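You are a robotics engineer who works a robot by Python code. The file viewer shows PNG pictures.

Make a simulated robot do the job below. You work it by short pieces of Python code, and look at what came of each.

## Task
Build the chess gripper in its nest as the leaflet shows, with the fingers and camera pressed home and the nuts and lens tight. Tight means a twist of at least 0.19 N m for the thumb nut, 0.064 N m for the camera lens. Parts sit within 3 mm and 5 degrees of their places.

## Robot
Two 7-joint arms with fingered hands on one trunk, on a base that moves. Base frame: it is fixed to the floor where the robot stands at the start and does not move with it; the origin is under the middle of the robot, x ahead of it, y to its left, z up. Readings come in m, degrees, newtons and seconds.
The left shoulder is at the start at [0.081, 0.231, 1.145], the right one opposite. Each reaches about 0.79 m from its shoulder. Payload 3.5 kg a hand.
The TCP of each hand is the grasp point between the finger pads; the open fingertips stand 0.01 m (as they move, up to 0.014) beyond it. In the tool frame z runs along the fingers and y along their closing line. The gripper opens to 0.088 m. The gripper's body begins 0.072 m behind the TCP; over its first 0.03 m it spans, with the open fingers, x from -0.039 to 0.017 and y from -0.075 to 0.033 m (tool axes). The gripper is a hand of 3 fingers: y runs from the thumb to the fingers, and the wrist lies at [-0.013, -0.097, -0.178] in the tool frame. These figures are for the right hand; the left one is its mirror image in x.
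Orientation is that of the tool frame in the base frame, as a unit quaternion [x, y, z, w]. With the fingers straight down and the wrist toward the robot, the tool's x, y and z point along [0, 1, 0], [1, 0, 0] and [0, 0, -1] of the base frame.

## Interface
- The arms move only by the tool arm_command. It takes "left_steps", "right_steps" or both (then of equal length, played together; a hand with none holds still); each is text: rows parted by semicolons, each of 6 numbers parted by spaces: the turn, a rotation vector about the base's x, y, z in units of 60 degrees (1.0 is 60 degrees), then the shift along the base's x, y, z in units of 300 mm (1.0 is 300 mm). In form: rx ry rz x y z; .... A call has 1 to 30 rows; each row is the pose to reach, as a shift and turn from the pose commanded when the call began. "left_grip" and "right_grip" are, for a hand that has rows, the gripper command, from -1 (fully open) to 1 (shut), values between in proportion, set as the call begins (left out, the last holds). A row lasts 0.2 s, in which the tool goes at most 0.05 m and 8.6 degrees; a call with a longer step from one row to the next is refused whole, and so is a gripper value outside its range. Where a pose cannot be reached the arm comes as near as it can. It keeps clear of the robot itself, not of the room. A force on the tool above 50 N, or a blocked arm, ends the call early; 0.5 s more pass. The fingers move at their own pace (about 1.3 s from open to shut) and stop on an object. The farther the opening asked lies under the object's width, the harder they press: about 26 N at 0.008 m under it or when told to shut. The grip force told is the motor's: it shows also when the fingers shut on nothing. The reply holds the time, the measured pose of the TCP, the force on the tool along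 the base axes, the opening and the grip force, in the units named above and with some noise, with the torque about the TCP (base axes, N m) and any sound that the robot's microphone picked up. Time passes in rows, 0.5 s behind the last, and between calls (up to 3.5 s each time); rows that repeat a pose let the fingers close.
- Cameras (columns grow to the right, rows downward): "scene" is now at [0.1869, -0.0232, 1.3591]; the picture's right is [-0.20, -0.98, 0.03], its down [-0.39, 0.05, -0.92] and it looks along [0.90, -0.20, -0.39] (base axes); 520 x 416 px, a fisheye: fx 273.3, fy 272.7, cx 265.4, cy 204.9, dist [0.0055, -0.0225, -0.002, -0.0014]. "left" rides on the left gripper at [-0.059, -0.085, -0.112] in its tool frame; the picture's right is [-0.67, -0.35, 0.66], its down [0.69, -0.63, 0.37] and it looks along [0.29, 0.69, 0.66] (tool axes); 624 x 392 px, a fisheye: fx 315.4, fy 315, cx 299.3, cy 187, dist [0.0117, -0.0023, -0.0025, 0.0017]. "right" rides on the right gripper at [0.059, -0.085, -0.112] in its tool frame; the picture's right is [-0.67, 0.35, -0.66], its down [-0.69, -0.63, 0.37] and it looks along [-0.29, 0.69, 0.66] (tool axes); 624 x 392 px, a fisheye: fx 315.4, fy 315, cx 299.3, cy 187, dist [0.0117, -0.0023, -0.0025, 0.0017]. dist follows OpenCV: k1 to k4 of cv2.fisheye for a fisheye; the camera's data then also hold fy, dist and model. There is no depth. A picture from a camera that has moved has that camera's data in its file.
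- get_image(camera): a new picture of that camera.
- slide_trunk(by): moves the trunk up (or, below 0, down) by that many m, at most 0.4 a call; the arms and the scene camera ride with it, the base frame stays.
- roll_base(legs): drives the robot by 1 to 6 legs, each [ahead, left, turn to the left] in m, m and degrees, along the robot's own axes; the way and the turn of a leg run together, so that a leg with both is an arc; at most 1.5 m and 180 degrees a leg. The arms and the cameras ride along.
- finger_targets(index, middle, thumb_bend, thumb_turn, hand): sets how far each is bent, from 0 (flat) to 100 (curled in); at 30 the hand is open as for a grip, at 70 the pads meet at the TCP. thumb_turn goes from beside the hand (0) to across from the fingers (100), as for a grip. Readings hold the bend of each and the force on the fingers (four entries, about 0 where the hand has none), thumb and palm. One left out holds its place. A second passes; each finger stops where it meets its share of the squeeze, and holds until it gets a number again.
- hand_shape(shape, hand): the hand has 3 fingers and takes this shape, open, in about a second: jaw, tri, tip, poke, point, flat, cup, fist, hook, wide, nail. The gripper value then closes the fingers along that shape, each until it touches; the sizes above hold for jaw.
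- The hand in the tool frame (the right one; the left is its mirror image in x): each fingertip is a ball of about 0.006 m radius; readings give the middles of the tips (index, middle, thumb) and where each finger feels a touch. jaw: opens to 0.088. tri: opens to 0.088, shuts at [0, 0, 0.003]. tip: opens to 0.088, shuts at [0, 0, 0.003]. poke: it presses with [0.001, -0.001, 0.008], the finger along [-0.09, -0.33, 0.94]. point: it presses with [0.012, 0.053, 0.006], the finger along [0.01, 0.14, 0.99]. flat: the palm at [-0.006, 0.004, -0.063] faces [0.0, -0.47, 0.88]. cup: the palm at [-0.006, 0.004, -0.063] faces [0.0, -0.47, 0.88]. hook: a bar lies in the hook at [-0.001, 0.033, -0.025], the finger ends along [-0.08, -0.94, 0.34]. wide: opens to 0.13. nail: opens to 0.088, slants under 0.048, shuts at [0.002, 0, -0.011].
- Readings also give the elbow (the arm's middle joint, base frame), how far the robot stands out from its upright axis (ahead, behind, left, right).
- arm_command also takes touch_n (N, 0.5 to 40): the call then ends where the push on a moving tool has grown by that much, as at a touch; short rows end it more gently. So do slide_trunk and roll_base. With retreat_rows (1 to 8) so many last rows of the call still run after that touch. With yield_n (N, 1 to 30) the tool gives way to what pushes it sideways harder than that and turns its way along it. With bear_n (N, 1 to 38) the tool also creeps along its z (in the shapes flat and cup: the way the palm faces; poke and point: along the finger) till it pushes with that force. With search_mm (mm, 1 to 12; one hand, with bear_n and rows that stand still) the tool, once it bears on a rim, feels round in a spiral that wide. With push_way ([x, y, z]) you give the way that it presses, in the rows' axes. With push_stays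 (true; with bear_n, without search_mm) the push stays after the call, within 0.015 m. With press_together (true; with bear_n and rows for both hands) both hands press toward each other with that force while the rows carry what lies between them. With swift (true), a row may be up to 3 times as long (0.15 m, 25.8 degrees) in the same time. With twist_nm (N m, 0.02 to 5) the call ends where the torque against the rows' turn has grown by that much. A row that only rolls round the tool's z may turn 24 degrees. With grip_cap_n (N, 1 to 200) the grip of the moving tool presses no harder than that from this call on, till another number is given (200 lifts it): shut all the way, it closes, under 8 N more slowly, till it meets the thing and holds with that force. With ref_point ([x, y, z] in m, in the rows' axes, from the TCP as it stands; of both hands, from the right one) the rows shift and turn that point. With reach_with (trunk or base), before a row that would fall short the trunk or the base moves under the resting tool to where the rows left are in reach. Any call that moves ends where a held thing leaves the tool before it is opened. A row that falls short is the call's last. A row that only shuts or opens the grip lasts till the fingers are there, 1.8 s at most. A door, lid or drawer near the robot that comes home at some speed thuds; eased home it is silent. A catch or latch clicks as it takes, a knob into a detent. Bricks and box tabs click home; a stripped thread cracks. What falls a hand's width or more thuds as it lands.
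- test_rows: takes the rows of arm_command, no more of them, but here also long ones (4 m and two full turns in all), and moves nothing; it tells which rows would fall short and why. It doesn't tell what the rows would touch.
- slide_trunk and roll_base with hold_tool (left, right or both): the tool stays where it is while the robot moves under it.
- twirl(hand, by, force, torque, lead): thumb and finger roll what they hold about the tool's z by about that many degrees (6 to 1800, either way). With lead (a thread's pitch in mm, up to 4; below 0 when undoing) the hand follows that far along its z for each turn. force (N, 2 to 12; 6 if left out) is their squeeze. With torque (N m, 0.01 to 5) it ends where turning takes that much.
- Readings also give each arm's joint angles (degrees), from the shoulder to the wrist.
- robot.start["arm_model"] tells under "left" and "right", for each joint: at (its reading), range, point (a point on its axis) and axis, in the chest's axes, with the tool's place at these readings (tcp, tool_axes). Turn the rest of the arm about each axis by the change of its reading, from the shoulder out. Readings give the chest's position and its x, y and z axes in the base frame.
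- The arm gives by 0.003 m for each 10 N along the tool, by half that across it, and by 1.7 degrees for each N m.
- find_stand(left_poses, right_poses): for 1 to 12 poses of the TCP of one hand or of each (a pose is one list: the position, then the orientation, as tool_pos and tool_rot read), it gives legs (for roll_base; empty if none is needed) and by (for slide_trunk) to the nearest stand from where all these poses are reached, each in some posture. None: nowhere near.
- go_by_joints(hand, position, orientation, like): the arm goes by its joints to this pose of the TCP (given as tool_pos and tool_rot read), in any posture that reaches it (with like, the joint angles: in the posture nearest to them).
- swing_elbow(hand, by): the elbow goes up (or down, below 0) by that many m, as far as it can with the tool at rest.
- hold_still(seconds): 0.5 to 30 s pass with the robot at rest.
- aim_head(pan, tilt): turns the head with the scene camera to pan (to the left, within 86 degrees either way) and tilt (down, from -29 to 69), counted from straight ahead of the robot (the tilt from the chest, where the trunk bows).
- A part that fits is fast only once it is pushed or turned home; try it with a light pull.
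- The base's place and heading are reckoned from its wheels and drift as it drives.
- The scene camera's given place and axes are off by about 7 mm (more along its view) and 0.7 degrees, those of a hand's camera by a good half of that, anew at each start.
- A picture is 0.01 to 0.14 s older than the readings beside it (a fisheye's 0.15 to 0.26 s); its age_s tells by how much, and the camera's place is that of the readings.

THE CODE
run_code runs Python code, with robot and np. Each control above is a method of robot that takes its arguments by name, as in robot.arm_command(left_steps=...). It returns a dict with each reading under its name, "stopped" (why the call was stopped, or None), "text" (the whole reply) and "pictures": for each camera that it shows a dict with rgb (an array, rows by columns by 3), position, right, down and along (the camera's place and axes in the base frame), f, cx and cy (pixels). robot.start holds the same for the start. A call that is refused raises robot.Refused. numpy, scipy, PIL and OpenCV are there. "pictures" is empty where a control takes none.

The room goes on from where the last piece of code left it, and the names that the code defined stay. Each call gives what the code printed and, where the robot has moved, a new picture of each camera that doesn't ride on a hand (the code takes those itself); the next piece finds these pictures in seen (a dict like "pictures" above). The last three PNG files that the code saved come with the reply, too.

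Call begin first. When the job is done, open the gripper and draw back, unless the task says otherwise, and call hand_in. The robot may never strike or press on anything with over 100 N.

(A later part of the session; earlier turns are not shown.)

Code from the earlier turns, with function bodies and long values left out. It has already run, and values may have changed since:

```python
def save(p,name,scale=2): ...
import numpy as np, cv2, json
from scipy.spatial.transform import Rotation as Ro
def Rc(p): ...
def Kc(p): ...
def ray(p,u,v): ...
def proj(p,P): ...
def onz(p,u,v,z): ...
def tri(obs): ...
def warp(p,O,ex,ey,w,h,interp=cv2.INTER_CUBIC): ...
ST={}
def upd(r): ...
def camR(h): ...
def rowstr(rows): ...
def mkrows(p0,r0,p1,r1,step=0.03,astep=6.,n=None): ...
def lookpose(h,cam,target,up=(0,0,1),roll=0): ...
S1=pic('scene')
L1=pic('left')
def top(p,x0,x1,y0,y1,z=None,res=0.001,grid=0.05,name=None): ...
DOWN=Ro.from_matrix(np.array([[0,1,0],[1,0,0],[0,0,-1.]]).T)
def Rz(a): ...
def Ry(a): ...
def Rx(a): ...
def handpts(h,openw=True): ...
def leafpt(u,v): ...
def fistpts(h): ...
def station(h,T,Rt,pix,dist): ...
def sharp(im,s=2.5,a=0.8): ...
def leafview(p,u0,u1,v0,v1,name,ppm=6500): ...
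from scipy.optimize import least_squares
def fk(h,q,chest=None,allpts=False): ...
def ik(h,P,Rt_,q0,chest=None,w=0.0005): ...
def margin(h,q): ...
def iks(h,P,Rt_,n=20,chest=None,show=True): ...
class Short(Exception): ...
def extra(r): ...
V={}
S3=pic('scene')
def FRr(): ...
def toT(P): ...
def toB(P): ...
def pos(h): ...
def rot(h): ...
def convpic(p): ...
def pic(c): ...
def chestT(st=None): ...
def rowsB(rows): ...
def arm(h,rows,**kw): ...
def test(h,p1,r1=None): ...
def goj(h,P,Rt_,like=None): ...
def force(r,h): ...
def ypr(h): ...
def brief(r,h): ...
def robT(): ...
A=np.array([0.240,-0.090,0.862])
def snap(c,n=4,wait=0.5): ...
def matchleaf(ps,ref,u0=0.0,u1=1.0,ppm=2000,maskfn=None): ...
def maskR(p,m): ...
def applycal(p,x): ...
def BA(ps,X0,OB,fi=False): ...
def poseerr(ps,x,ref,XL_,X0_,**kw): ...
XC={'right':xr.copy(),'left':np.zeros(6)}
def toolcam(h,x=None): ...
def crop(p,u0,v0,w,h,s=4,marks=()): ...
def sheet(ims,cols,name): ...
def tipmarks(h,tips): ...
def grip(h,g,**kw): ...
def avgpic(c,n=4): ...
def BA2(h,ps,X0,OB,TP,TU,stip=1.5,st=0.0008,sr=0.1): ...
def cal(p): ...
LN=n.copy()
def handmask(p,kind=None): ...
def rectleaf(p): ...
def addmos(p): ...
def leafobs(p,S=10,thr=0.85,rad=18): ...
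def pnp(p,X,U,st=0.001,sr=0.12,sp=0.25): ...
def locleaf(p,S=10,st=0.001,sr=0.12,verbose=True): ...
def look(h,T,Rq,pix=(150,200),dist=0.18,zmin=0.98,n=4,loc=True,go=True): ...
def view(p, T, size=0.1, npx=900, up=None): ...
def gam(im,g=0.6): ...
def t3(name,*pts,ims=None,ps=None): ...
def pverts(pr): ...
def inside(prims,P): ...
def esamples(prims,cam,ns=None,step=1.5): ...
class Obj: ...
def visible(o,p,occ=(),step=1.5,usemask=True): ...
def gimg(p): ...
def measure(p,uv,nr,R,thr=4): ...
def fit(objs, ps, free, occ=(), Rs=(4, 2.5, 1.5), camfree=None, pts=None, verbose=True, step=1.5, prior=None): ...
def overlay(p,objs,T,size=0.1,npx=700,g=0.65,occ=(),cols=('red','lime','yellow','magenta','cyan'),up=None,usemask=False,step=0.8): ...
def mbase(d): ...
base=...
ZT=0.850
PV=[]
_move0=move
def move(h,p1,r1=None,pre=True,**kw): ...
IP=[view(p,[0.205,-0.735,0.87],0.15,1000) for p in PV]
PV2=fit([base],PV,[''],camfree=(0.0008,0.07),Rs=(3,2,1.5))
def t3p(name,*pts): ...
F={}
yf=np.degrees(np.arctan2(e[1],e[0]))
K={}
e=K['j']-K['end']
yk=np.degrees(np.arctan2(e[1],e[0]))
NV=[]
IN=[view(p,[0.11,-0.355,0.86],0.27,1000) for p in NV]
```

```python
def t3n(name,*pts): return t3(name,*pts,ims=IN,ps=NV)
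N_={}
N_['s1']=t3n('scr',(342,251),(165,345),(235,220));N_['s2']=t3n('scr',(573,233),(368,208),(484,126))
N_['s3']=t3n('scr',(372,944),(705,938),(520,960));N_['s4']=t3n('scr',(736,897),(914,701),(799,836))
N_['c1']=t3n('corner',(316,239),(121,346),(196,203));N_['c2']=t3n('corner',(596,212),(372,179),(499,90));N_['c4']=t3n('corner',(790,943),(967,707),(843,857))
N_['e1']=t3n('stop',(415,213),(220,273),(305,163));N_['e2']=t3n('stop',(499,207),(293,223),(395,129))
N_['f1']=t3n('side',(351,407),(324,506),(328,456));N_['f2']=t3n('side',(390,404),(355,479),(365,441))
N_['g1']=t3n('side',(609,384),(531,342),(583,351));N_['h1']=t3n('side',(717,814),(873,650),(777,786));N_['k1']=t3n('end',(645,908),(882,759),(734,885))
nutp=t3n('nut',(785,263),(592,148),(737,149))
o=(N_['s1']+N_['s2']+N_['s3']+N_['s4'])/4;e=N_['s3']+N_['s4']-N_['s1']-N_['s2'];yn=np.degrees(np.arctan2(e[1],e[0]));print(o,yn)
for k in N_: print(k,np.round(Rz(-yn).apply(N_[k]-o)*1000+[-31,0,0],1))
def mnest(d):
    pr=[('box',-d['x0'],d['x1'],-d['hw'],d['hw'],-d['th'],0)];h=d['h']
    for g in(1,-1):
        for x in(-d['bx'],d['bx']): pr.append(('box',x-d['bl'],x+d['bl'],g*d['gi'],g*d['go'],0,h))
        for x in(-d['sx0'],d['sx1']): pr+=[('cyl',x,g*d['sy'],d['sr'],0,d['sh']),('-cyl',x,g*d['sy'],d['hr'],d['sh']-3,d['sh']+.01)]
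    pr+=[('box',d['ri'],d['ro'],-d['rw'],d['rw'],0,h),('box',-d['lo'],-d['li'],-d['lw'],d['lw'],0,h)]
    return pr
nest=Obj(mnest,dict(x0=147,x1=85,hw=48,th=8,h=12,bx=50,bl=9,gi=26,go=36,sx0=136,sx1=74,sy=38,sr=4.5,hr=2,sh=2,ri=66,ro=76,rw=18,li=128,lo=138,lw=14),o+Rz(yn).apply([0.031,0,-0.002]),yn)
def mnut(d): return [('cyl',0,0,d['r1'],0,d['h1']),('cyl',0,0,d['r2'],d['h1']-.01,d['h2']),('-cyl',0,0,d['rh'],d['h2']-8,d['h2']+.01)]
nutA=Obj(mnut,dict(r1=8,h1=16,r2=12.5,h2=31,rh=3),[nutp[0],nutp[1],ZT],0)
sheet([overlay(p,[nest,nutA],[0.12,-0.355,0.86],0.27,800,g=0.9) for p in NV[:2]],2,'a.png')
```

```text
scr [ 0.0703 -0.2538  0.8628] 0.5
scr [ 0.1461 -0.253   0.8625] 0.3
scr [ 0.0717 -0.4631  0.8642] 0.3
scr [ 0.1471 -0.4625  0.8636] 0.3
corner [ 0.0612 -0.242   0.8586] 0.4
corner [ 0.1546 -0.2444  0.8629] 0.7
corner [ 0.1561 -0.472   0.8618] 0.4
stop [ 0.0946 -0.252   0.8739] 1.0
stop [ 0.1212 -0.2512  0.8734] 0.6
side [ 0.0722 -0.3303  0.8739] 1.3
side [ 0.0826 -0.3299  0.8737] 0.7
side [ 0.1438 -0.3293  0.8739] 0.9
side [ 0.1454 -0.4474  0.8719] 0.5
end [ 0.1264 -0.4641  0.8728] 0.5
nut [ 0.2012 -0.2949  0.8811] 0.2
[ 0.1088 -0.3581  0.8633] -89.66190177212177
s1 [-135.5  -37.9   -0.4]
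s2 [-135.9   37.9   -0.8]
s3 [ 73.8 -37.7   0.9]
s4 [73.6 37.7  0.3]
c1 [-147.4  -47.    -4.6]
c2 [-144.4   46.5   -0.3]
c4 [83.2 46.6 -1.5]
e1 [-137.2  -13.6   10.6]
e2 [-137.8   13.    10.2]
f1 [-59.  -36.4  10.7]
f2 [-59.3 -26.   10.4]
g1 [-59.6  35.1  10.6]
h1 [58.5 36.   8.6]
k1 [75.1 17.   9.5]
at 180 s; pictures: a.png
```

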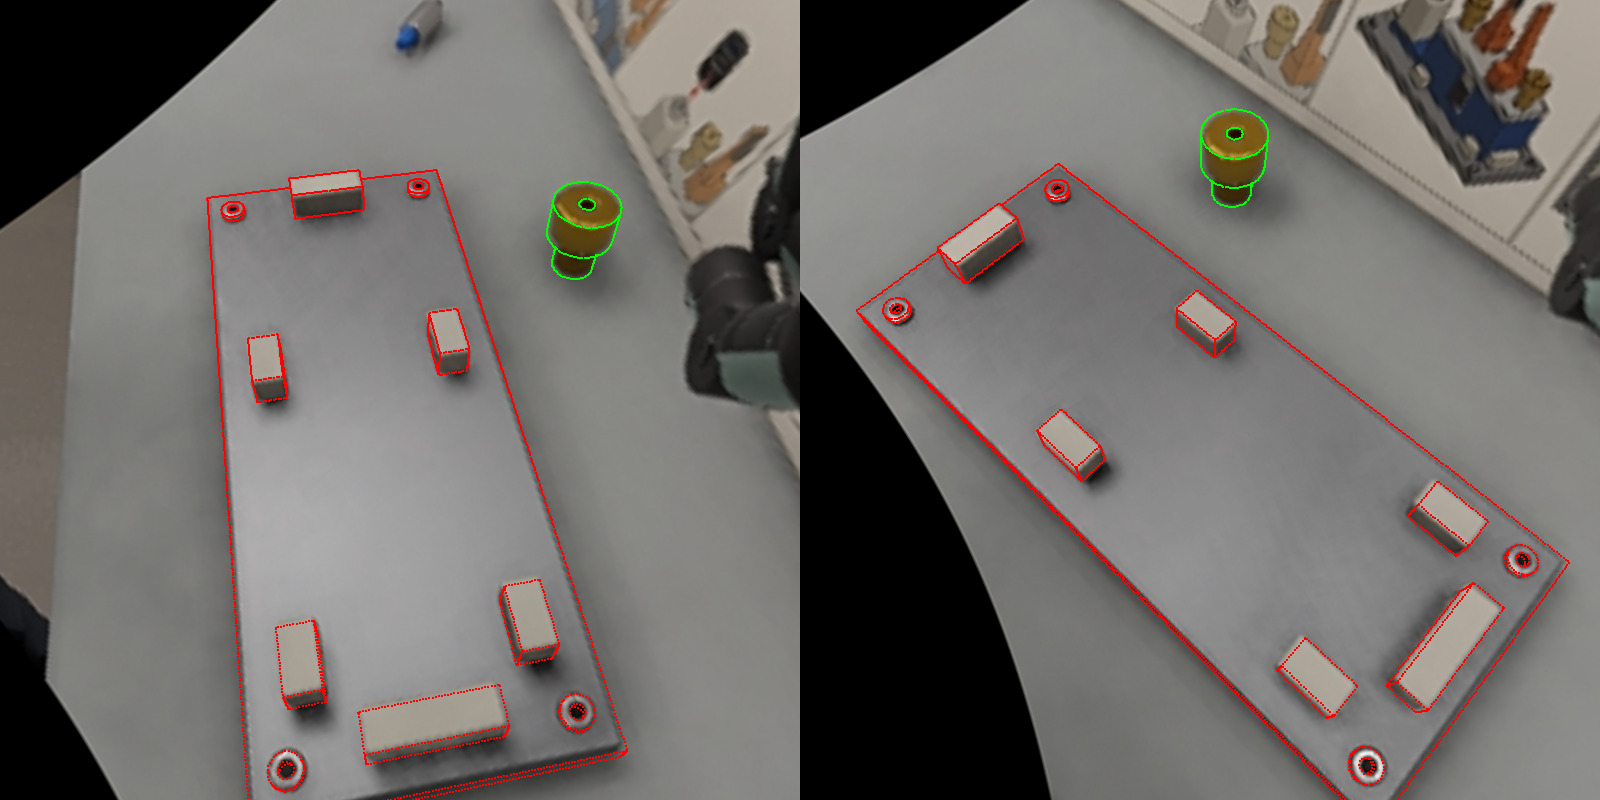

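```python
nest.d.update(x0=146,x1=83.5,hw=47.3,th=10)
NV2=fit([nest,nutA],NV,['x y z rz '+' '.join(nest.d),'x y r1 h1 r2 h2 rh'],camfree=(0.001,0.1),pts=[leafobs(p,4) for p in NV],Rs=(3,2,1.5,1.5),step=1.0)
print(nest.d)
move('right',[0.19,-0.55,1.05],Rz(30)*DOWN,quiet=True)
move('right',[0.33,-0.66,1.05],Rz(25)*DOWN,quiet=True)
for T,Rq,pix,dist in[([0.48,-0.62,0.87],Rz(10)*Ry(-15)*DOWN,(150,170),0.19),([0.48,-0.60,0.87],Rz(45)*Ry(-15)*DOWN,(150,170),0.19),([0.48,-0.62,0.87],Rz(15)*DOWN,(150,190),0.18)]:
    t=look('right',T,Rq,pix,dist,0.97,go=False); print(t,test('right',t,Rq),(t+Rq.apply(fistpts('right'))).max(0))
```

```text
fit n 5472 med 0.21 x-0.22±0.09; y+0.92±0.11; z-0.70±0.25; rz+0.00±0.03; x0=145.5±0.2; x1=83.9±0.1; hw=47.0±0.1; th=0.6±0.4; h=11.4±0.1; bx=49.7±0.1; bl=9.6±0.1; gi=25.9±0.0; go=36.4±0.1; sx0=134.1±0.2; sx1=74.6±0.1; sy=37.7±0.1; sr=3.8±0.1; hr=2.2±0.1; sh=3.3±0.2; ri=65.4±0.1; ro=76.3±0.1; rw=17.5±0.1; li=127.5±0.2; lo=138.1±0.2; lw=13.5±0.1; x+0.41±0.15; y+0.40±0.17; r1=7.1±0.1; h1=17.3±0.4; r2=11.8±0.1; h2=29.9±0.2; rh=2.8±0.1
    t [ 0.1088 -0.3882  0.8606] ypr [-89.66   0.     0.  ]
    t [ 0.2016 -0.2946  0.85  ] ypr [0. 0. 0.]
    cam [[-0.2, 0.0, 0.0], [-0.1, 0.2, -0.3], [0.0, -0.1, 0.0]]
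{'x0': np.float64(145.50661966350938), 'x1': np.float64(83.87486150122916), 'hw': np.float64(46.98698779905753), 'th': np.float64(0.6494873371220873), 'h': np.float64(11.449031732049523), 'bx': np.float64(49.72914500992865), 'bl': np.float64(9.600198821393777), 'gi': np.float64(25.885683365019975), 'go': np.float64(36.3667790596715), 'sx0': np.float64(134.14398728850261), 'sx1': np.float64(74.60993070582546), 'sy': np.float64(37.6861023339312), 'sr': np.float64(3.8130167908315618), 'hr': np.float64(2.1551890674998115), 'sh': np.float64(3.2609507535025553), 'ri': np.float64(65.44441757486692), 'ro': np.float64(76.29094285234046), 'rw': np.float64(17.502605903386637), 'li': np.float64(127.46939644061213), 'lo': np.float64(138.13321205612954), 'lw': np.float64(13.524679656627857)}
[ 0.4228 -0.713   0.97  ] every row is in reach [ 0.4582 -0.6496  1.1748]
[ 0.4865 -0.709   0.97  ] right hand would fall short: row 7 (row 7: the arm is stretched; short by 0.016 m and 2.0 degrees; the last pose is in reach with the trunk moved by -0.15 m; with reach_with the robot looks for a place from which the rows are in reach) [ 0.5259 -0.6724  1.1748]
[ 0.4755 -0.6932  0.97  ] every row is in reach [ 0.5175 -0.6341  1.208 ]
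at 183 s; pictures: scene
```

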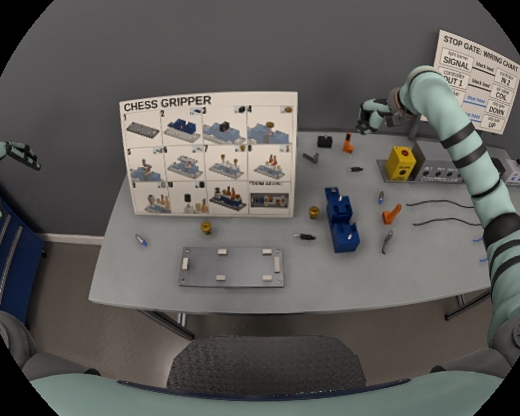

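```python
nest.d['th']=10
FV=[]
for T,Rq,pix,dist in[([0.48,-0.62,0.87],Rz(10)*Ry(-15)*DOWN,(150,170),0.19),([0.48,-0.62,0.87],Rz(15)*DOWN,(150,190),0.18),([0.47,-0.58,0.87],Rz(40)*Ry(-15)*DOWN,(170,170),0.19)]:
    try:
        FV.append(look('right',T,Rq,pix,dist,0.97,loc=False)); print(pos('right'),ST['right_joint angles'],toT(ST['right_elbow']))
    except Short: pass
IF=[view(p,[0.49,-0.60,0.865],0.25,1200) for p in FV]
for im,nm in zip(IF,'abc'): gam(im).crop((0,250,1200,950)).save(nm+'.png')
```

```text
[ 0.4238 -0.7113  0.9713] [42.6, 38.1, -18.2, 77.9, 53.8, -63.6, 29.3] [ 0.016  -0.823   1.0643]
[ 0.4754 -0.6921  0.9706] [66.9, 29.0, -22.1, 36.7, 67.1, -69.0, 9.5] [ 0.0939 -0.745   1.1444]
[ 0.4457 -0.6917  0.9697] [53.6, 33.0, -10.9, 50.8, 89.1, -69.0, -25.3] [ 0.0596 -0.7884  1.0913]
at 191 s; pictures: scene, a.png, b.png, c.png
```

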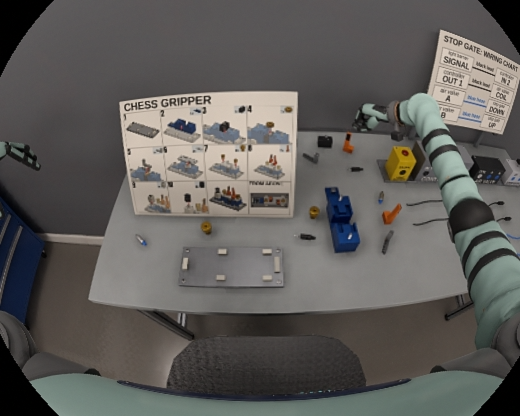

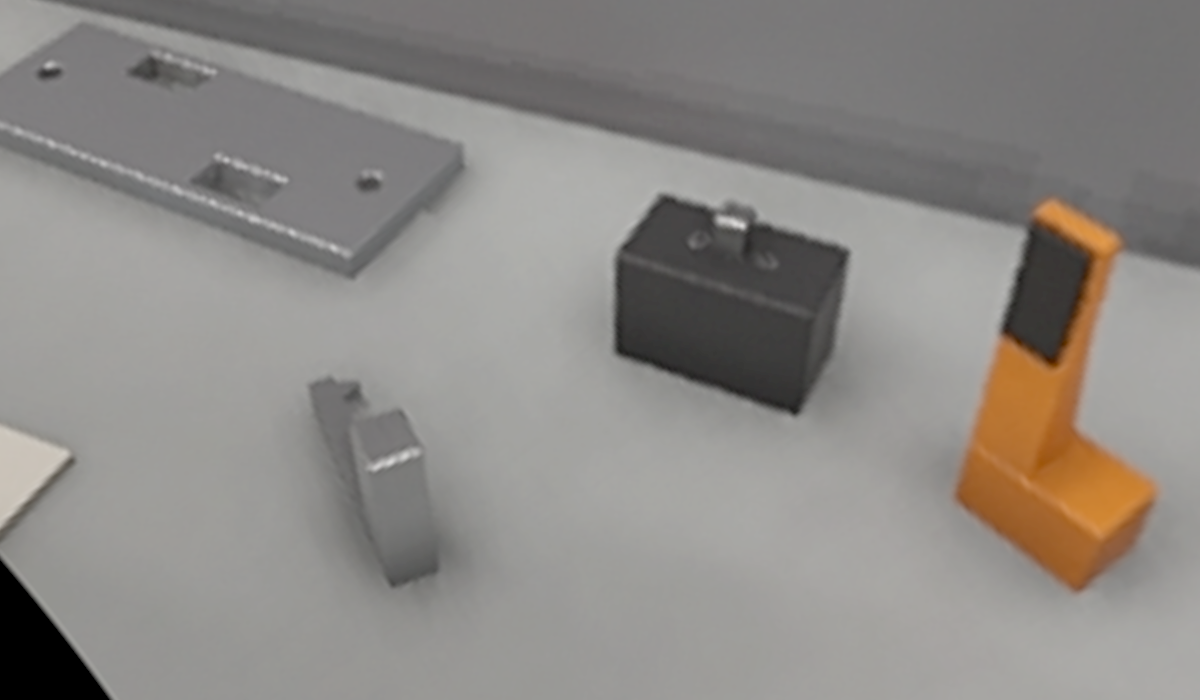

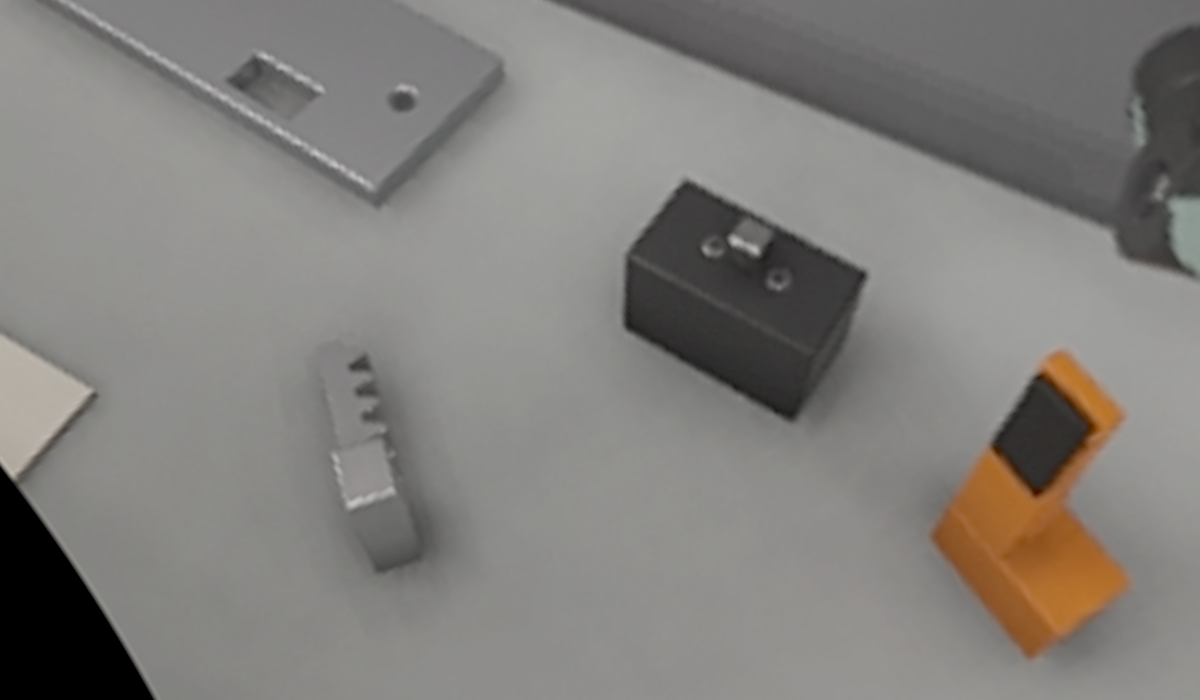

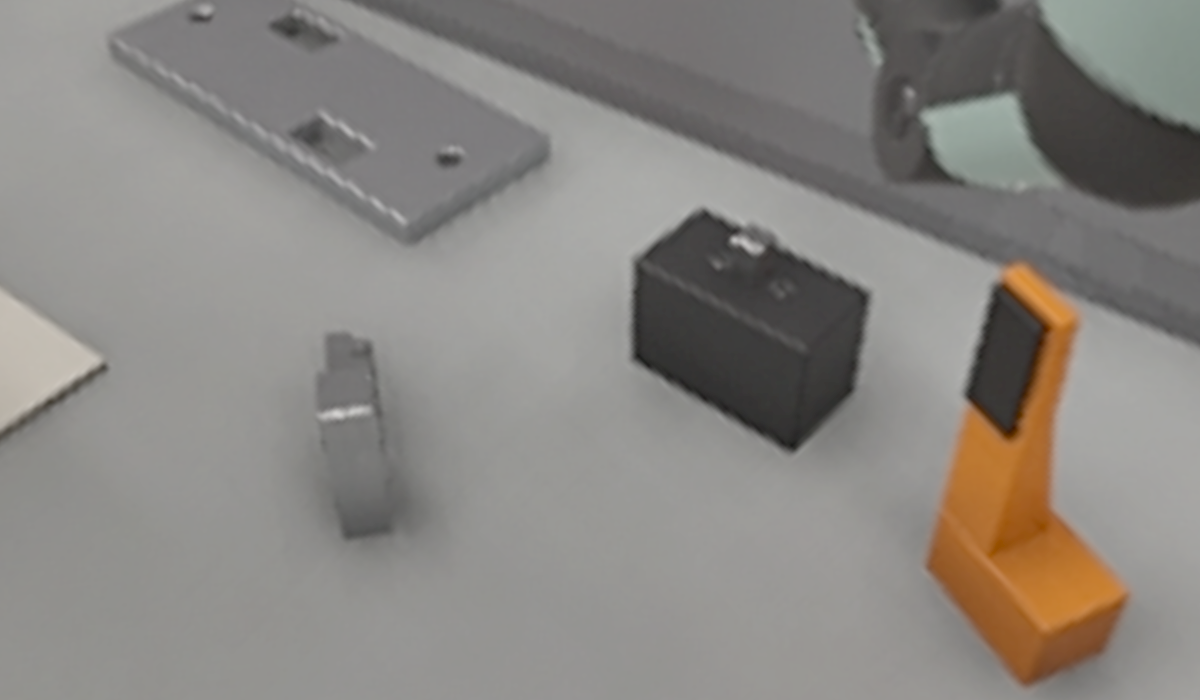

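```python
ZT=0.8504
def t3f(name,*pts): return t3(name,*[(x,y+250) for x,y in pts],ims=IF,ps=FV)
def oz(k,x,y,z=None): return onz(FV[k],*IF[k].pix(x,y+250),ZT if z is None else z)
s1=t3f('servo top',(618,252),(628,255),(635,260));s2=t3f('',(812,316),(812,354),(807,350));s3=t3f('',(850,250),(868,273),(871,293));s4=t3f('shaft',(735,212),(750,236),(752,238))
sb=[oz(1,625,326),oz(1,792,420)];print(sb,np.linalg.norm(s1-s2),np.linalg.norm(s2-s3))
def ang(e): return np.degrees(np.arctan2(e[1],e[0]))
def mservo(d): return [('box',-d['a'],d['a'],-d['b'],d['b'],0,d['h']),('box',-d['s'],d['s'],-d['s'],d['s'],d['h']-.01,d['hs'])]
c=(s1+s3)/2;servo=Obj(mservo,dict(a=12,b=22,h=30,s=3.5,hs=39),[c[0],c[1],ZT],ang(s3-s2))
def mrack(d):
    # origin: post centre at the bottom; bar runs to -x; teeth to +y
    a,b=d['a'],d['b'];pr=[('box',-a,a,-b,b,0,d['h']),('box',-d['L'],-a+.01,-b,d['yr'],0,d['hb'])]
    for i in range(6):
        x=-d['t0']-i*6.283;q=[[x-d['wr'],d['yr']-.01],[x+d['wr'],d['yr']-.01],[x+d['wt'],d['yt']],[x-d['wt'],d['yt']]]
        pr.append(('prism',np.c_[q,[0]*4],np.c_[q,[d['hb']]*4]))
    return pr
RD=dict(a=6,b=4.5,h=35,L=44,yr=-0.5,hb=10,t0=8.4,wr=2.3,wt=0.6,yt=4.6)
c=(K['p1']+K['p2']+K['p3']+K['p4'])/4;rack1=Obj(mrack,RD,[c[0],c[1],ZT],yk)
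c=t3f('post2',(386,437),(364,475),(345,392));e=oz(1,340,345,ZT+0.01);print(c,e)
rack2=Obj(mrack,RD,[c[0],c[1],ZT],ang(c-e))
def mfing(d):
    # origin: pad-side bottom corner at the blade end; foot runs along +x, back along +y; pad faces -y
    L,W,h=d['L'],d['W'],d['h'];x0,x1=d['x0'],d['x1']
    def rc(y1,z): return [[x0,d['y0'],z],[x1,d['y0'],z],[x1,y1,z],[x0,y1,z]]
    return [('box',0,L,0,W,0,h),('prism',rc(d['y1'],h-.01),rc(d['y2'],d['z2'])),('prism',rc(d['y2'],d['z2']-.01),rc(d['y3'],d['z3'])),('box',x0+.4,x1-.4,-d['pt'],d['y0']+.01,d['p0'],d['p1'])]
FD=dict(L=29.3,W=18.5,h=16,x0=0.5,x1=13.5,y0=0.3,y1=14,y2=6.5,z2=48,y3=4,z3=73,pt=2.5,p0=48,p1=71)
fing1=Obj(mfing,FD,[F['a'][0],F['a'][1],ZT],yf)
a=oz(1,932,536);b=oz(1,1033,659);fing2=Obj(mfing,FD,a,ang(b-a))
def mcover(d):
    pr=[('box',-d['L'],d['L'],-d['W'],d['W'],0,d['h'])]
    for g in(1,-1): pr+=[('-cyl',g*d['st'],0,d['r'],-1,d['h']+1),('-box',g*d['w0'],g*d['w1'],-g*d['v0'],-g*d['v1'],-1,d['h']+1)]
    return pr
h1=t3f('hole',(370,180),(403,97),(450,156));h2=tri([(FV[0],*IF[0].pix(50,320)),(FV[2],*IF[2].pix(202,262))])[0];print(h2)
h1=oz(2,450,156,ZT+0.006);h2=oz(2,202,12,ZT+0.006);c=(h1+h2)/2
cover=Obj(mcover,dict(L=65,W=25,h=6,st=53,r=3.8,w0=12,w1=34,v0=10,v1=22),[c[0],c[1],ZT],ang(h1-h2))
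print(servo,rack1,rack2,fing1,fing2,cover,sep='\n')
sheet([overlay(p,[servo,rack2,fing2,cover],[0.49,-0.57,0.87],(0.32,0.16),1400) for p in FV[1:]],1,'a.png')
```

```text
servo top [ 0.5057 -0.5976  0.8782] 0.4
 [ 0.5036 -0.6402  0.8773] 0.2
 [ 0.5264 -0.6421  0.8774] 0.2
shaft [ 0.5152 -0.6195  0.8884] 0.4
[array([ 0.5055, -0.5977,  0.8504]), array([ 0.5026, -0.6403,  0.8504])] 0.042693196344014334 0.022902945241699765
post2 [ 0.4373 -0.5811  0.8835] 0.3
[ 0.4373 -0.5811  0.8835] [ 0.466  -0.5499  0.8604]
hole [ 0.5328 -0.52    0.8563] 0.2
[ 0.5434 -0.4129  0.8566]
t [ 0.516  -0.6198  0.8504] ypr [-4.61  0.    0.  ]
t [ 0.1727 -0.7385  0.8504] ypr [-28.01   0.     0.  ]
t [ 0.4373 -0.5811  0.8504] ypr [-132.61    0.      0.  ]
t [ 0.2183 -0.7602  0.8504] ypr [0.29 0.   0.  ]
t [ 0.4926 -0.6764  0.8504] ypr [-117.91    0.      0.  ]
t [ 0.5382 -0.4662  0.8504] ypr [-96.   0.   0.]
at 191 s; pictures: a.png
```

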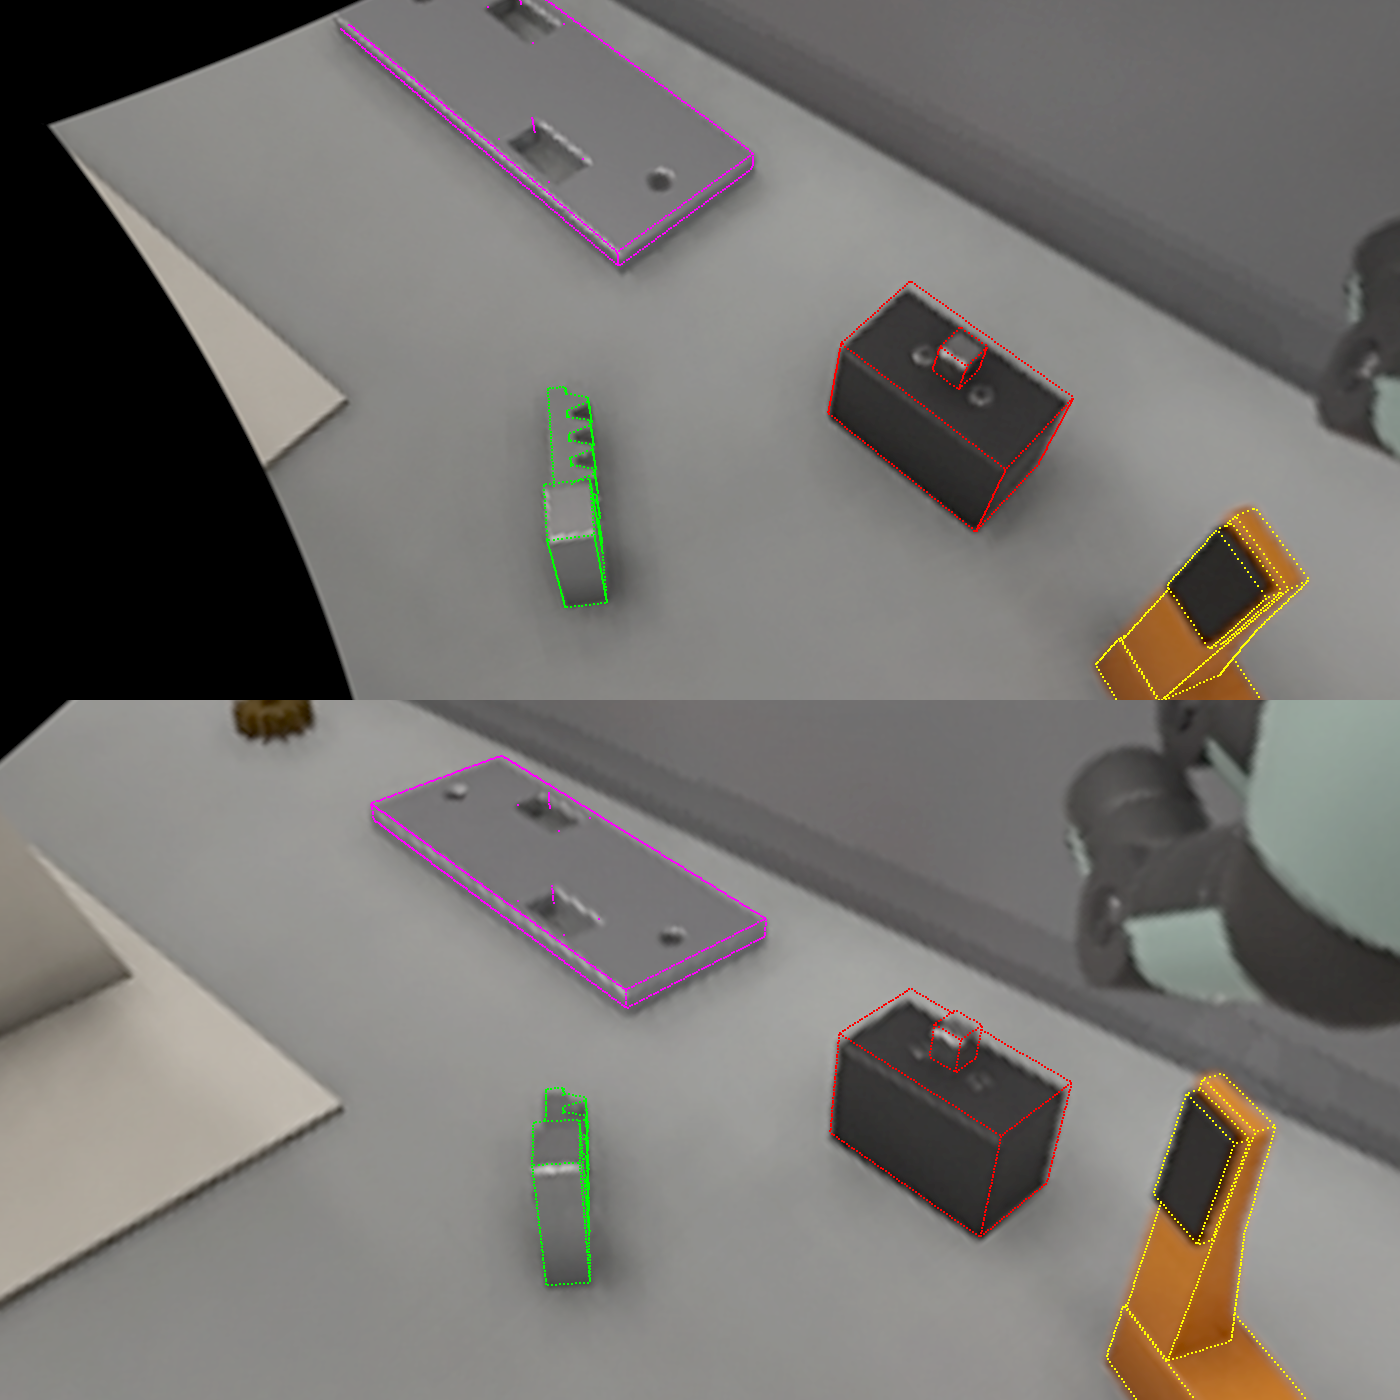

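```python
def mcover(d):
    pr=[('box',-d['L'],d['L'],-d['W'],d['W'],0,d['h'])]
    for g in(1,-1): pr+=[('-cyl',g*d['st'],0,d['r'],-.01,d['h']+.01),('-box',g*d['w0'],g*d['w1'],-g*d['v0'],-g*d['v1'],-.01,d['h']+.01)]
    return pr
cover.fn=mcover; servo.d.update(h=28,hs=38,a=11.7,b=21.7)
for k in('r4','r5','r3'): V[k]['cam']='right'
FV2=fit([servo,rack2,fing2,cover],FV+[cal(V['r5']),cal(V['r4'])],['x y rz a b h s hs','x y rz','x y rz','x y rz L W h st r w0 w1 v0 v1'],camfree=(0.0008,0.07),Rs=(3,2,1.5,1.5),step=1.0)
PV3=fit([rack1,fing1,base],PV2,['x y rz '+' '.join(RD),'x y rz '+' '.join(FD),''],camfree=(0.0005,0.05),Rs=(3,2,1.5,1.5),step=0.8)
sheet([overlay(p,[rack1,fing1],[0.20,-0.74,0.875],0.14,700) for p in PV3[:2]],2,'a.png')
top(FV2[2],0.4,0.65,-0.75,-0.15,res=0.0005,name='b.png')
# wall from its floor line, seen in the start views
for p,uvs in[(S1,[(130/3,1128/3),(300/3,1112/3),(545/3,1062/3)]),(S3,[(125/3,692/3),(265/3,698/3)]),(L1,[(925/2,470/2),(800/2,640/2),(650/2,780/2)])]:
    print([np.round(toT(onz(p,u,v,0))[:2],3).tolist() for u,v in uvs])
```

```text
fit n 8179 med 0.29 x-1.70±0.46; y-0.01±0.40; rz+0.80±0.22; a=12.1±0.1; b=21.8±0.1; h=27.3±0.2; s=3.4±0.1; hs=37.3±0.2; x-1.02±0.41; y-0.49±0.42; rz-0.53±0.18; x-1.65±0.44; y+0.47±0.38; rz-0.09±0.29; x+1.72±0.49; y+3.38±0.52; rz+0.48±0.07; L=67.1±0.2; W=26.1±0.1; h=0.2±0.1; st=54.4±0.2; r=2.8±0.1; w0=13.5±0.5; w1=36.0±0.3; v0=10.0±0.1; v1=21.0±0.1
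    t [ 0.5143 -0.6199  0.8504] ypr [-3.82  0.    0.  ]
    t [ 0.4363 -0.5816  0.8504] ypr [-133.14    0.      0.  ]
    t [ 0.491  -0.676   0.8504] ypr [-118.    0.    0.]
    t [ 0.5399 -0.4628  0.8504] ypr [-95.52   0.     0.  ]
    cam [[0.2, -0.2, -0.4], [-0.7, -0.2, -1.0], [0.6, 0.9, -0.9], [0.3, -0.3, -0.1], [-0.3, -0.4, 0.2]]
fit n 7777 med 0.21 x+0.13±0.12; y+0.20±0.10; rz+0.90±0.17; a=6.0±0.1; b=4.9±0.1; h=34.2±0.2; L=44.3±0.2; yr=1.0±0.1; hb=9.5±0.2; t0=8.4±0.1; wr=2.3±0.1; wt=0.7±0.2; yt=5.2±0.2; x-0.86±0.13; y+0.02±0.14; rz-0.04±0.30; L=30.2±0.2; W=18.6±0.1; h=16.6±0.2; x0=0.7±0.2; x1=12.9±0.2; y0=-0.5±0.1; y1=14.3±0.3; y2=6.1±0.3; z2=49.6±1.3; y3=4.1±0.2; z3=73.0±0.2; pt=2.5±0.1; p0=47.9±0.3; p1=72.6±0.3
    t [ 0.1729 -0.7383  0.8504] ypr [-27.11   0.     0.  ]
    t [ 0.2175 -0.7602  0.8504] ypr [0.26 0.   0.  ]
    cam [[0.1, 0.1, 0.1], [-0.1, 0.1, 0.2], [-0.2, -0.2, 0.5]]
[[0.557, 1.196], [0.571, 0.692], [0.582, 0.126]]
[[0.559, 1.211], [0.572, 0.724]]
[[0.581, 0.015], [0.553, 0.534], [0.572, 1.136]]
at 191 s; pictures: a.png, b.png
```

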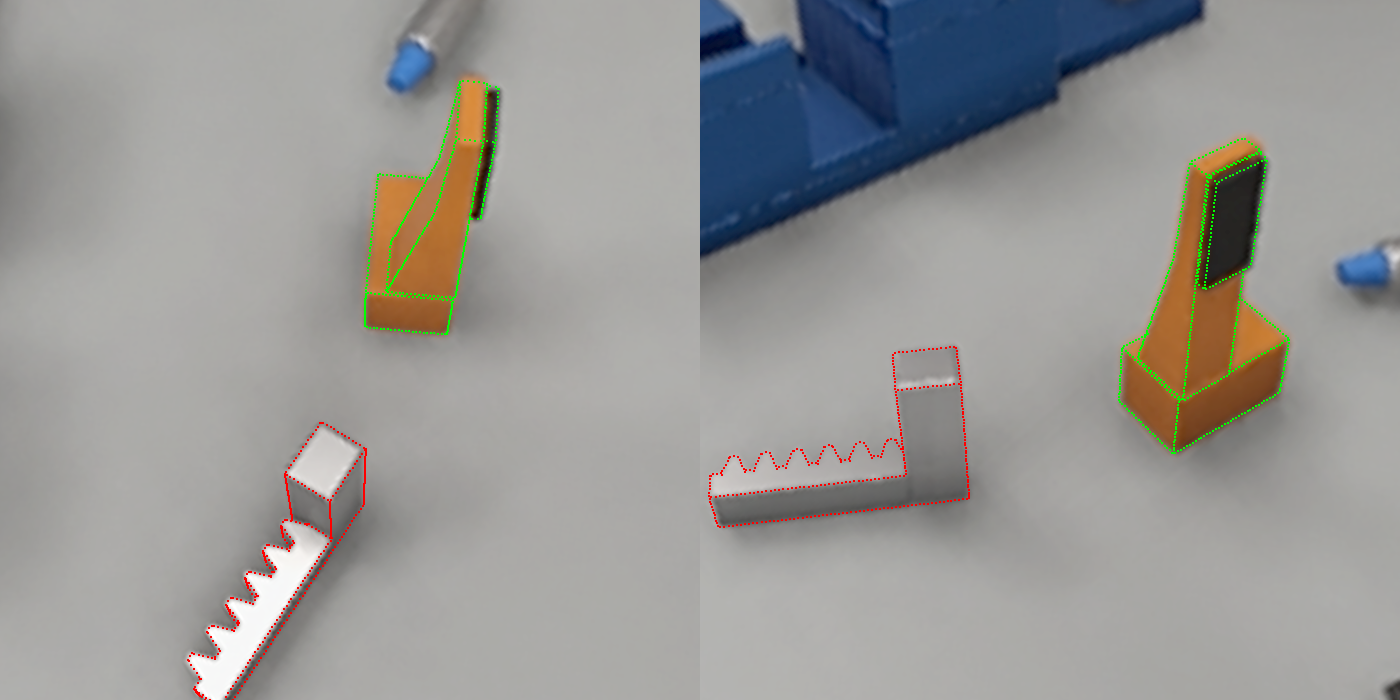

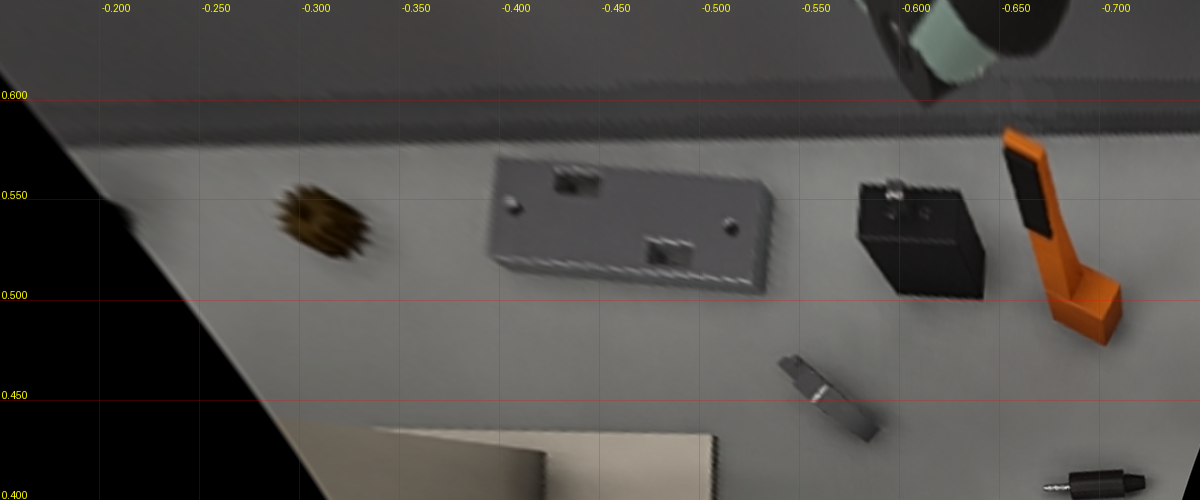

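```python
cover.d.update(L=65,W=25,h=6,st=53,r=3.8,w0=12,w1=34,v0=10,v1=22); cover.t[:2]=[0.5370,-0.4662]
fit([cover],FV2[:3],['x y rz'],Rs=(2,1.5),step=1.0)
RD=dict(rack1.d);RD.update(b=5,yt=5,yr=0.8,h=34,hb=9.5,L=44.2);FD=dict(fing1.d)
rack1.d=dict(RD);rack2.d=dict(RD);fing2.d=dict(FD)
move('right',[0.30,-0.72,1.08],Rz(25)*DOWN,quiet=True)
upd(robot.hand_shape(shape='fist',hand='left'))
planL=[]
for (yaw,pit,rol,u,v,dist) in [(-5,0,0,.25,.6,.27),(-25,0,0,.25,.6,.27),(-50,0,0,.3,.7,.30),(-45,-25,0,.3,.6,.27),(-20,-25,-20,.3,.6,.25),(-10,-10,-25,.25,.6,.25),(-5,-12,0,.25,.6,.21),(-5,0,20,.25,.6,.27),(-20,10,15,.25,.7,.25),(10,0,0,.2,.6,.25)]:
    Rq=Rz(yaw)*Ry(pit)*Rx(rol)*DOWN
    t,d=station('left',leafpt(u,v),Rq,(434,130),dist)
    Pp=t+Rq.apply(fistpts('left')); c=((Pp-A)@LN).min()
    if c<0.045: t=t+LN*(0.045-c)
    q,e,a=ik('left',t,Rq,np.array([70,55,40,115,-95,105,-80.]))
    print((yaw,pit,rol),t,np.round(q),round(e,4))
    planL.append((t,Rq))
o=iks('left',*planL[1],n=25)
```

```text
fit n 2187 med 0.67 x-1.18±0.06; y-3.20±0.10; rz+0.33±0.10
    t [ 0.5358 -0.4694  0.8504] ypr [-95.19   0.     0.  ]
(-5, 0, 0) [ 0.2345 -0.0912  1.0686] [  44.   88.  -37.  117. -130.   72. -159.] 0.0
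(-25, 0, 0) [ 0.2713 -0.0754  1.07  ] [ 124.   86. -139.  107.  -90.   25. -170.] 0.0082
(-50, 0, 0) [ 0.2783 -0.0798  1.0811] [ 128.   83. -145.  111. -101.   14. -170.] 0.0309
(-45, -25, 0) [ 0.2674 -0.0682  1.0409] [  83.   94. -106.   95. -162.  -33.  -94.] 0.0
(-20, -25, -20) [ 0.2383 -0.0769  1.0011] [  41.   95.  -65.  103. -162.  -20.  -86.] 0.0
(-10, -10, -25) [ 0.2343 -0.0618  1.0046] [  23.   92.  -35.  108.  -89.   25. -170.] 0.0085
(-5, -12, 0) [ 0.2511 -0.1017  1.0157] [  34.   84.  -38.  120. -151.   56. -140.] 0.0
(-5, 0, 20) [ 0.2309 -0.1323  1.0957] [  68.   80.  -55.  125. -157.  102. -161.] 0.0
(-20, 10, 15) [ 0.2643 -0.1155  1.0596] [  92.   82.  -90.  110. -124.   68. -170.] 0.0
(10, 0, 0) [ 0.2222 -0.0914  1.0526] [  41.   85.  -35.  122. -147.   85. -143.] 0.0
44 [  34.   58.   -3.  100.   99. -101.   29.] [-0.0538  0.046   1.1103]
44 [ 34.  61.  -5. 100. 100. -97.  28.] [-0.0577  0.0536  1.1219]
44 [ 35.  62.  -6. 100. 100. -96.  28.] [-0.0592  0.0563  1.1266]
44 [ 35.  66. -11. 100. 101. -91.  27.] [-0.0639  0.0648  1.1431]
44 [ 36.  68. -12. 100. 102. -89.  27.] [-0.0654  0.0675  1.1493]
44 [ 42.  79. -28. 100. 105. -74.  23.] [-0.0746  0.0822  1.2023]
43 [ 45.  82. -34. 101. 106. -69.  22.] [-0.0762  0.084   1.2189]
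43 [ 48.  83. -38. 101. 106. -67.  22.] [-0.0769  0.0846  1.2287]
43 [ 52.  86. -44. 101. 107. -63.  20.] [-0.0775  0.0847  1.2426]
43 [ 56.  87. -49. 101. 108. -61.  20.] [-0.0777  0.0843  1.2521]
at 194 s; pictures: scene
```

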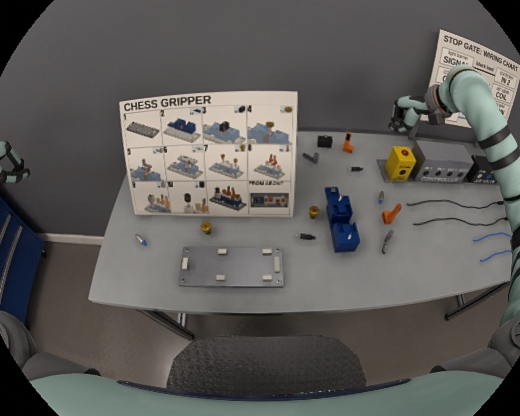

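```python
goj('left',[0.20,-0.06,1.14],Rz(-20)*DOWN,[40,66,-10,110,102,-100,45])
CALL=[]
for t,Rq in planL:
    try:
        move('left',t,Rq,quiet=True,step=0.02,astep=5); CALL.append(snap('left',4,0.8)); print(ST['left_joint angles'],np.round(toT(ST['left_elbow']),2))
    except Short: pass
move('left',[0.17,-0.10,1.06],Rz(-25)*DOWN,quiet=True)
FTL=[];ims=[]
for sh,g in[('jaw',0),('jaw',0.7),('tip',0),('tip',0.7),('nail',0),('nail',0.7)]:
    if ST['left_shape']!=sh: upd(robot.hand_shape(shape=sh,hand='left'))
    grip('left',g); p=snap('left',3); FTL.append((sh,g,p,ST['left_fingertips']))
    ims.append(gam(crop(p,230,150,150,180,3,tipmarks('left',ST['left_fingertips'])),0.7))
sheet(ims,3,'a.png')
```

```text
l t 196.0 pos [ 0.1996 -0.0599  1.1401] ypr [-20.    0.1   0.1] F [0.4 0.  0.2] M [ 0.01 -0.01  0.03] w 0.0 ff 0.1 q [23, 80, 5, 113, 113, -94, 39] stop None
[29.6, 72.8, -11.3, 117.1, 90.6, -92.8, 61.1] [-0.09  0.08  1.16]
[34.5, 67.2, -10.0, 100.9, 101.6, -90.0, 27.0] [-0.07  0.07  1.15]
[41.6, 62.9, -10.3, 88.3, 119.6, -100.9, 0.5] [-0.04  0.05  1.15]
[18.7, 51.3, 11.5, 94.0, 115.2, -81.0, -19.6] [-0.11  0.04  1.06]
[7.3, 45.8, 14.4, 101.9, 106.1, -69.9, -1.6] [-0.16  0.02  1.02]
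[9.2, 55.9, 8.8, 101.6, 103.1, -73.0, 21.9] [-0.15  0.05  1.06]
[16.7, 55.9, -4.1, 119.9, 65.7, -83.0, 51.8] [-0.12  0.05  1.06]
[46.0, 63.9, -24.2, 125.2, 89.4, -126.5, 81.1] [-0.02  0.04  1.16]
[43.9, 58.4, -19.8, 108.5, 92.0, -115.4, 49.6] [-0.02  0.03  1.13]
[26.7, 64.7, -7.8, 122.2, 85.0, -110.1, 82.5] [-0.09  0.06  1.12]
at 237 s; pictures: scene, a.png
```

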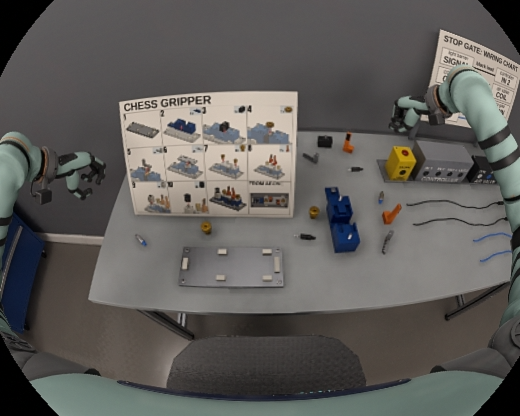

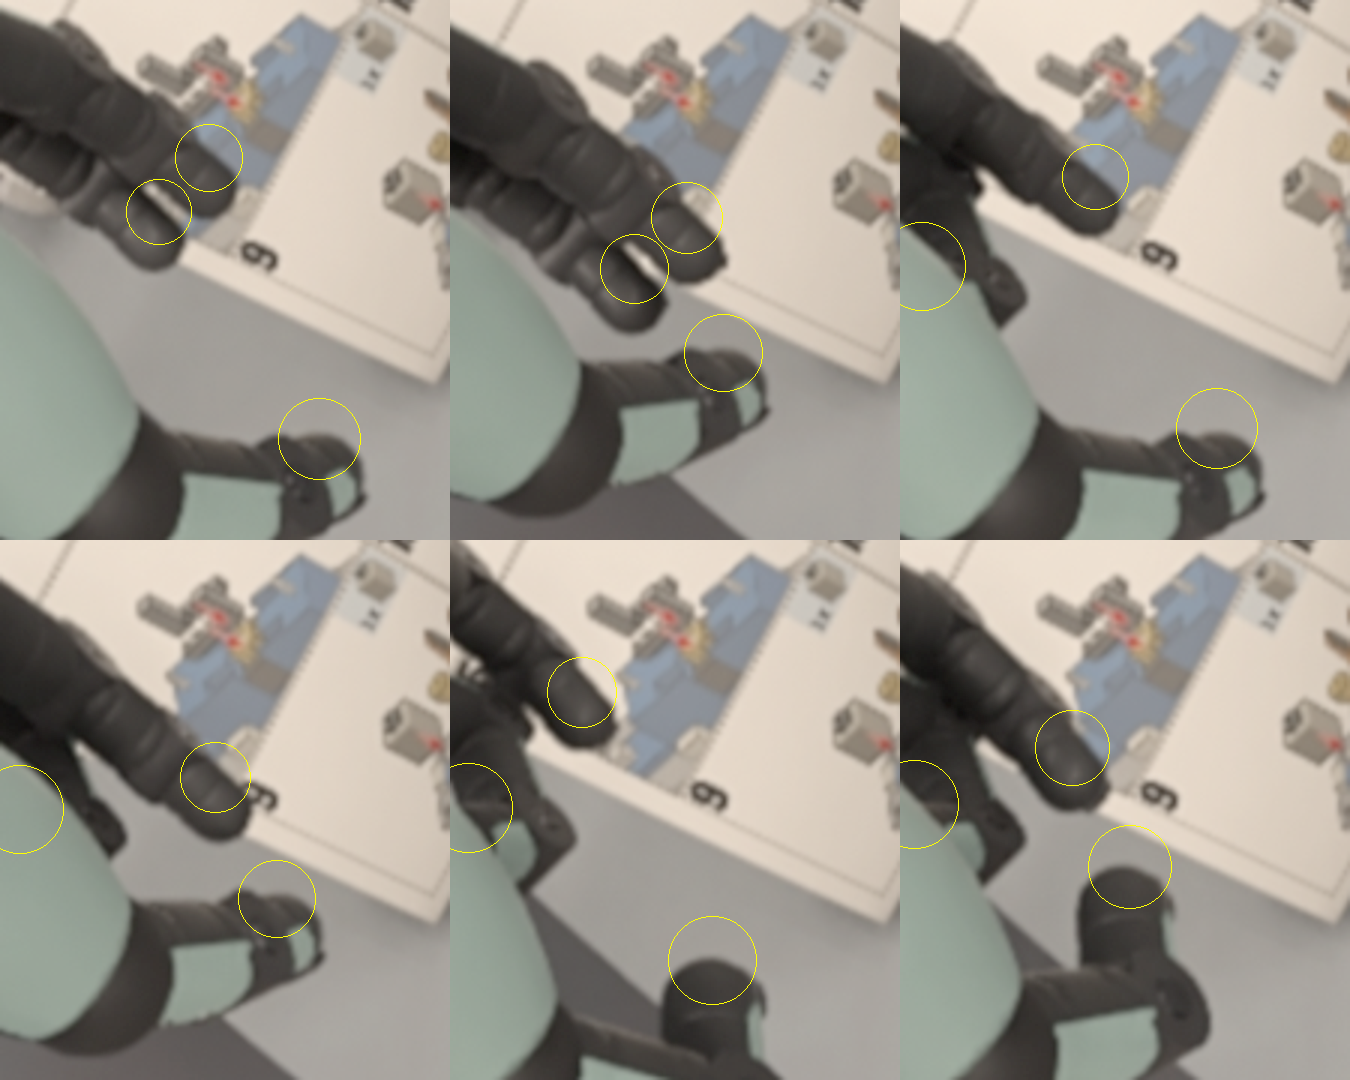

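```python
tl=[(0,0,203,186),(0,1,151,238),(0,2,324,473),(1,0,241,249),(1,1,183,299),(1,2,278,387),(2,0,188,204),(2,2,323,471),(3,0,217,267),(3,2,283,392),(4,0,132,174),(4,2,265,463),(5,0,171,234),(5,2,223,368)]
TPL=np.array([FTL[k][3][i] for k,i,u,v in tl]);TUL=np.array([[u/3-.5+230,v/3-.5+150] for k,i,u,v in tl])
for it in range(2):
    OBS=[leafobs(cal(p),S=24 if it==0 else 10) for p in CALL];n=len(CALL);print([len(o[0]) for o in OBS])
    def f(z):
        E=z[12:].reshape(n,6);r=[]
        for p,e,(X,U) in zip(CALL,E,OBS):
            Xw=Ro.from_rotvec(z[6:9]).apply(X-c0)+c0+z[9:12]
            a=(proj(applycal(applycal(p,z[:6]),e),Xw)-U).ravel()/0.2; r.append(a/np.sqrt(1+0.25*np.abs(a)))
        return np.r_[np.concatenate(r),(proj(toolcam('left',z[:6]),TPL)-TUL).ravel()/1.5,(E/np.r_[[np.radians(0.08)]*3,[0.0007]*3]).ravel(),z[:3]/np.radians(0.4),z[3:6]/0.004,z[6:9]/np.radians(0.1),z[9:12]/0.001]
    c0=leafpt(.3,.6)
    s=least_squares(f,np.r_[XC['left'],np.zeros(6+6*n)],x_scale=0.001);XC['left']=s.x[:6].copy()
    E=s.x[12:].reshape(n,6)
    print(np.degrees(s.x[:3]),s.x[3:6]*1000,'world',np.degrees(s.x[6:9]),s.x[9:12]*1000,'view',np.degrees(E[:,:3].std(0)),E[:,3:].std(0)*1000)
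print(np.round(proj(toolcam('left'),TPL)-TUL,1).tolist())
for p in CALL[:7:2]: q=locleaf(cal(p))
# head camera
upd(robot.aim_head(pan=0,tilt=45)); S4=snap('scene',4); q=locleaf(S4,S=24,st=0.01,sr=1)
save(S4,'a.png',2)
```

```text
[127, 130, 181, 219, 224, 184, 99, 103, 84, 99]
[ 0.0258 -0.1363  0.3184] [ 0.7983 -4.3009  5.0987] world [-0.0413  0.0505 -0.1893] [0.5188 4.9323 0.5182] view [0.0409 0.0492 0.0382] [0.5096 0.6884 0.4858]
[0, 0, 12, 6, 54, 95, 0, 103, 78, 95]
[ 0.0376 -0.1315  0.2782] [ 0.7404 -4.3447  4.5333] world [-0.0996  0.0559 -0.1597] [0.2489 3.844  0.7278] view [0.0445 0.0336 0.0242] [0.3151 0.4708 0.3016]
[[1.4, -0.5], [1.7, 0.4], [-1.0, 1.7], [-1.6, -0.4], [-0.0, 0.0], [-1.4, 0.6], [1.9, -0.1], [-1.6, -1.3], [-1.0, 0.2], [-1.8, 1.0], [-1.3, 2.1], [-0.8, 0.0], [-0.5, 1.8], [2.0, -1.2]]
loc n 127 med 0.08 rot [0.02 0.   0.11] t [ 0.4 -6.4 -1.2]
loc n 183 med 0.09 rot [ 0.05 -0.03  0.17] t [-0.8 -6.1 -1. ]
loc n 224 med 0.08 rot [ 0.08 -0.1   0.2 ] t [-0.5 -6.6 -0.5]
loc: few 0
loc n 248 med 0.07 rot [ 0.44  0.44 -0.6 ] t [ 0.1 -3.1 -2.5]
at 238 s; pictures: scene, a.png
```

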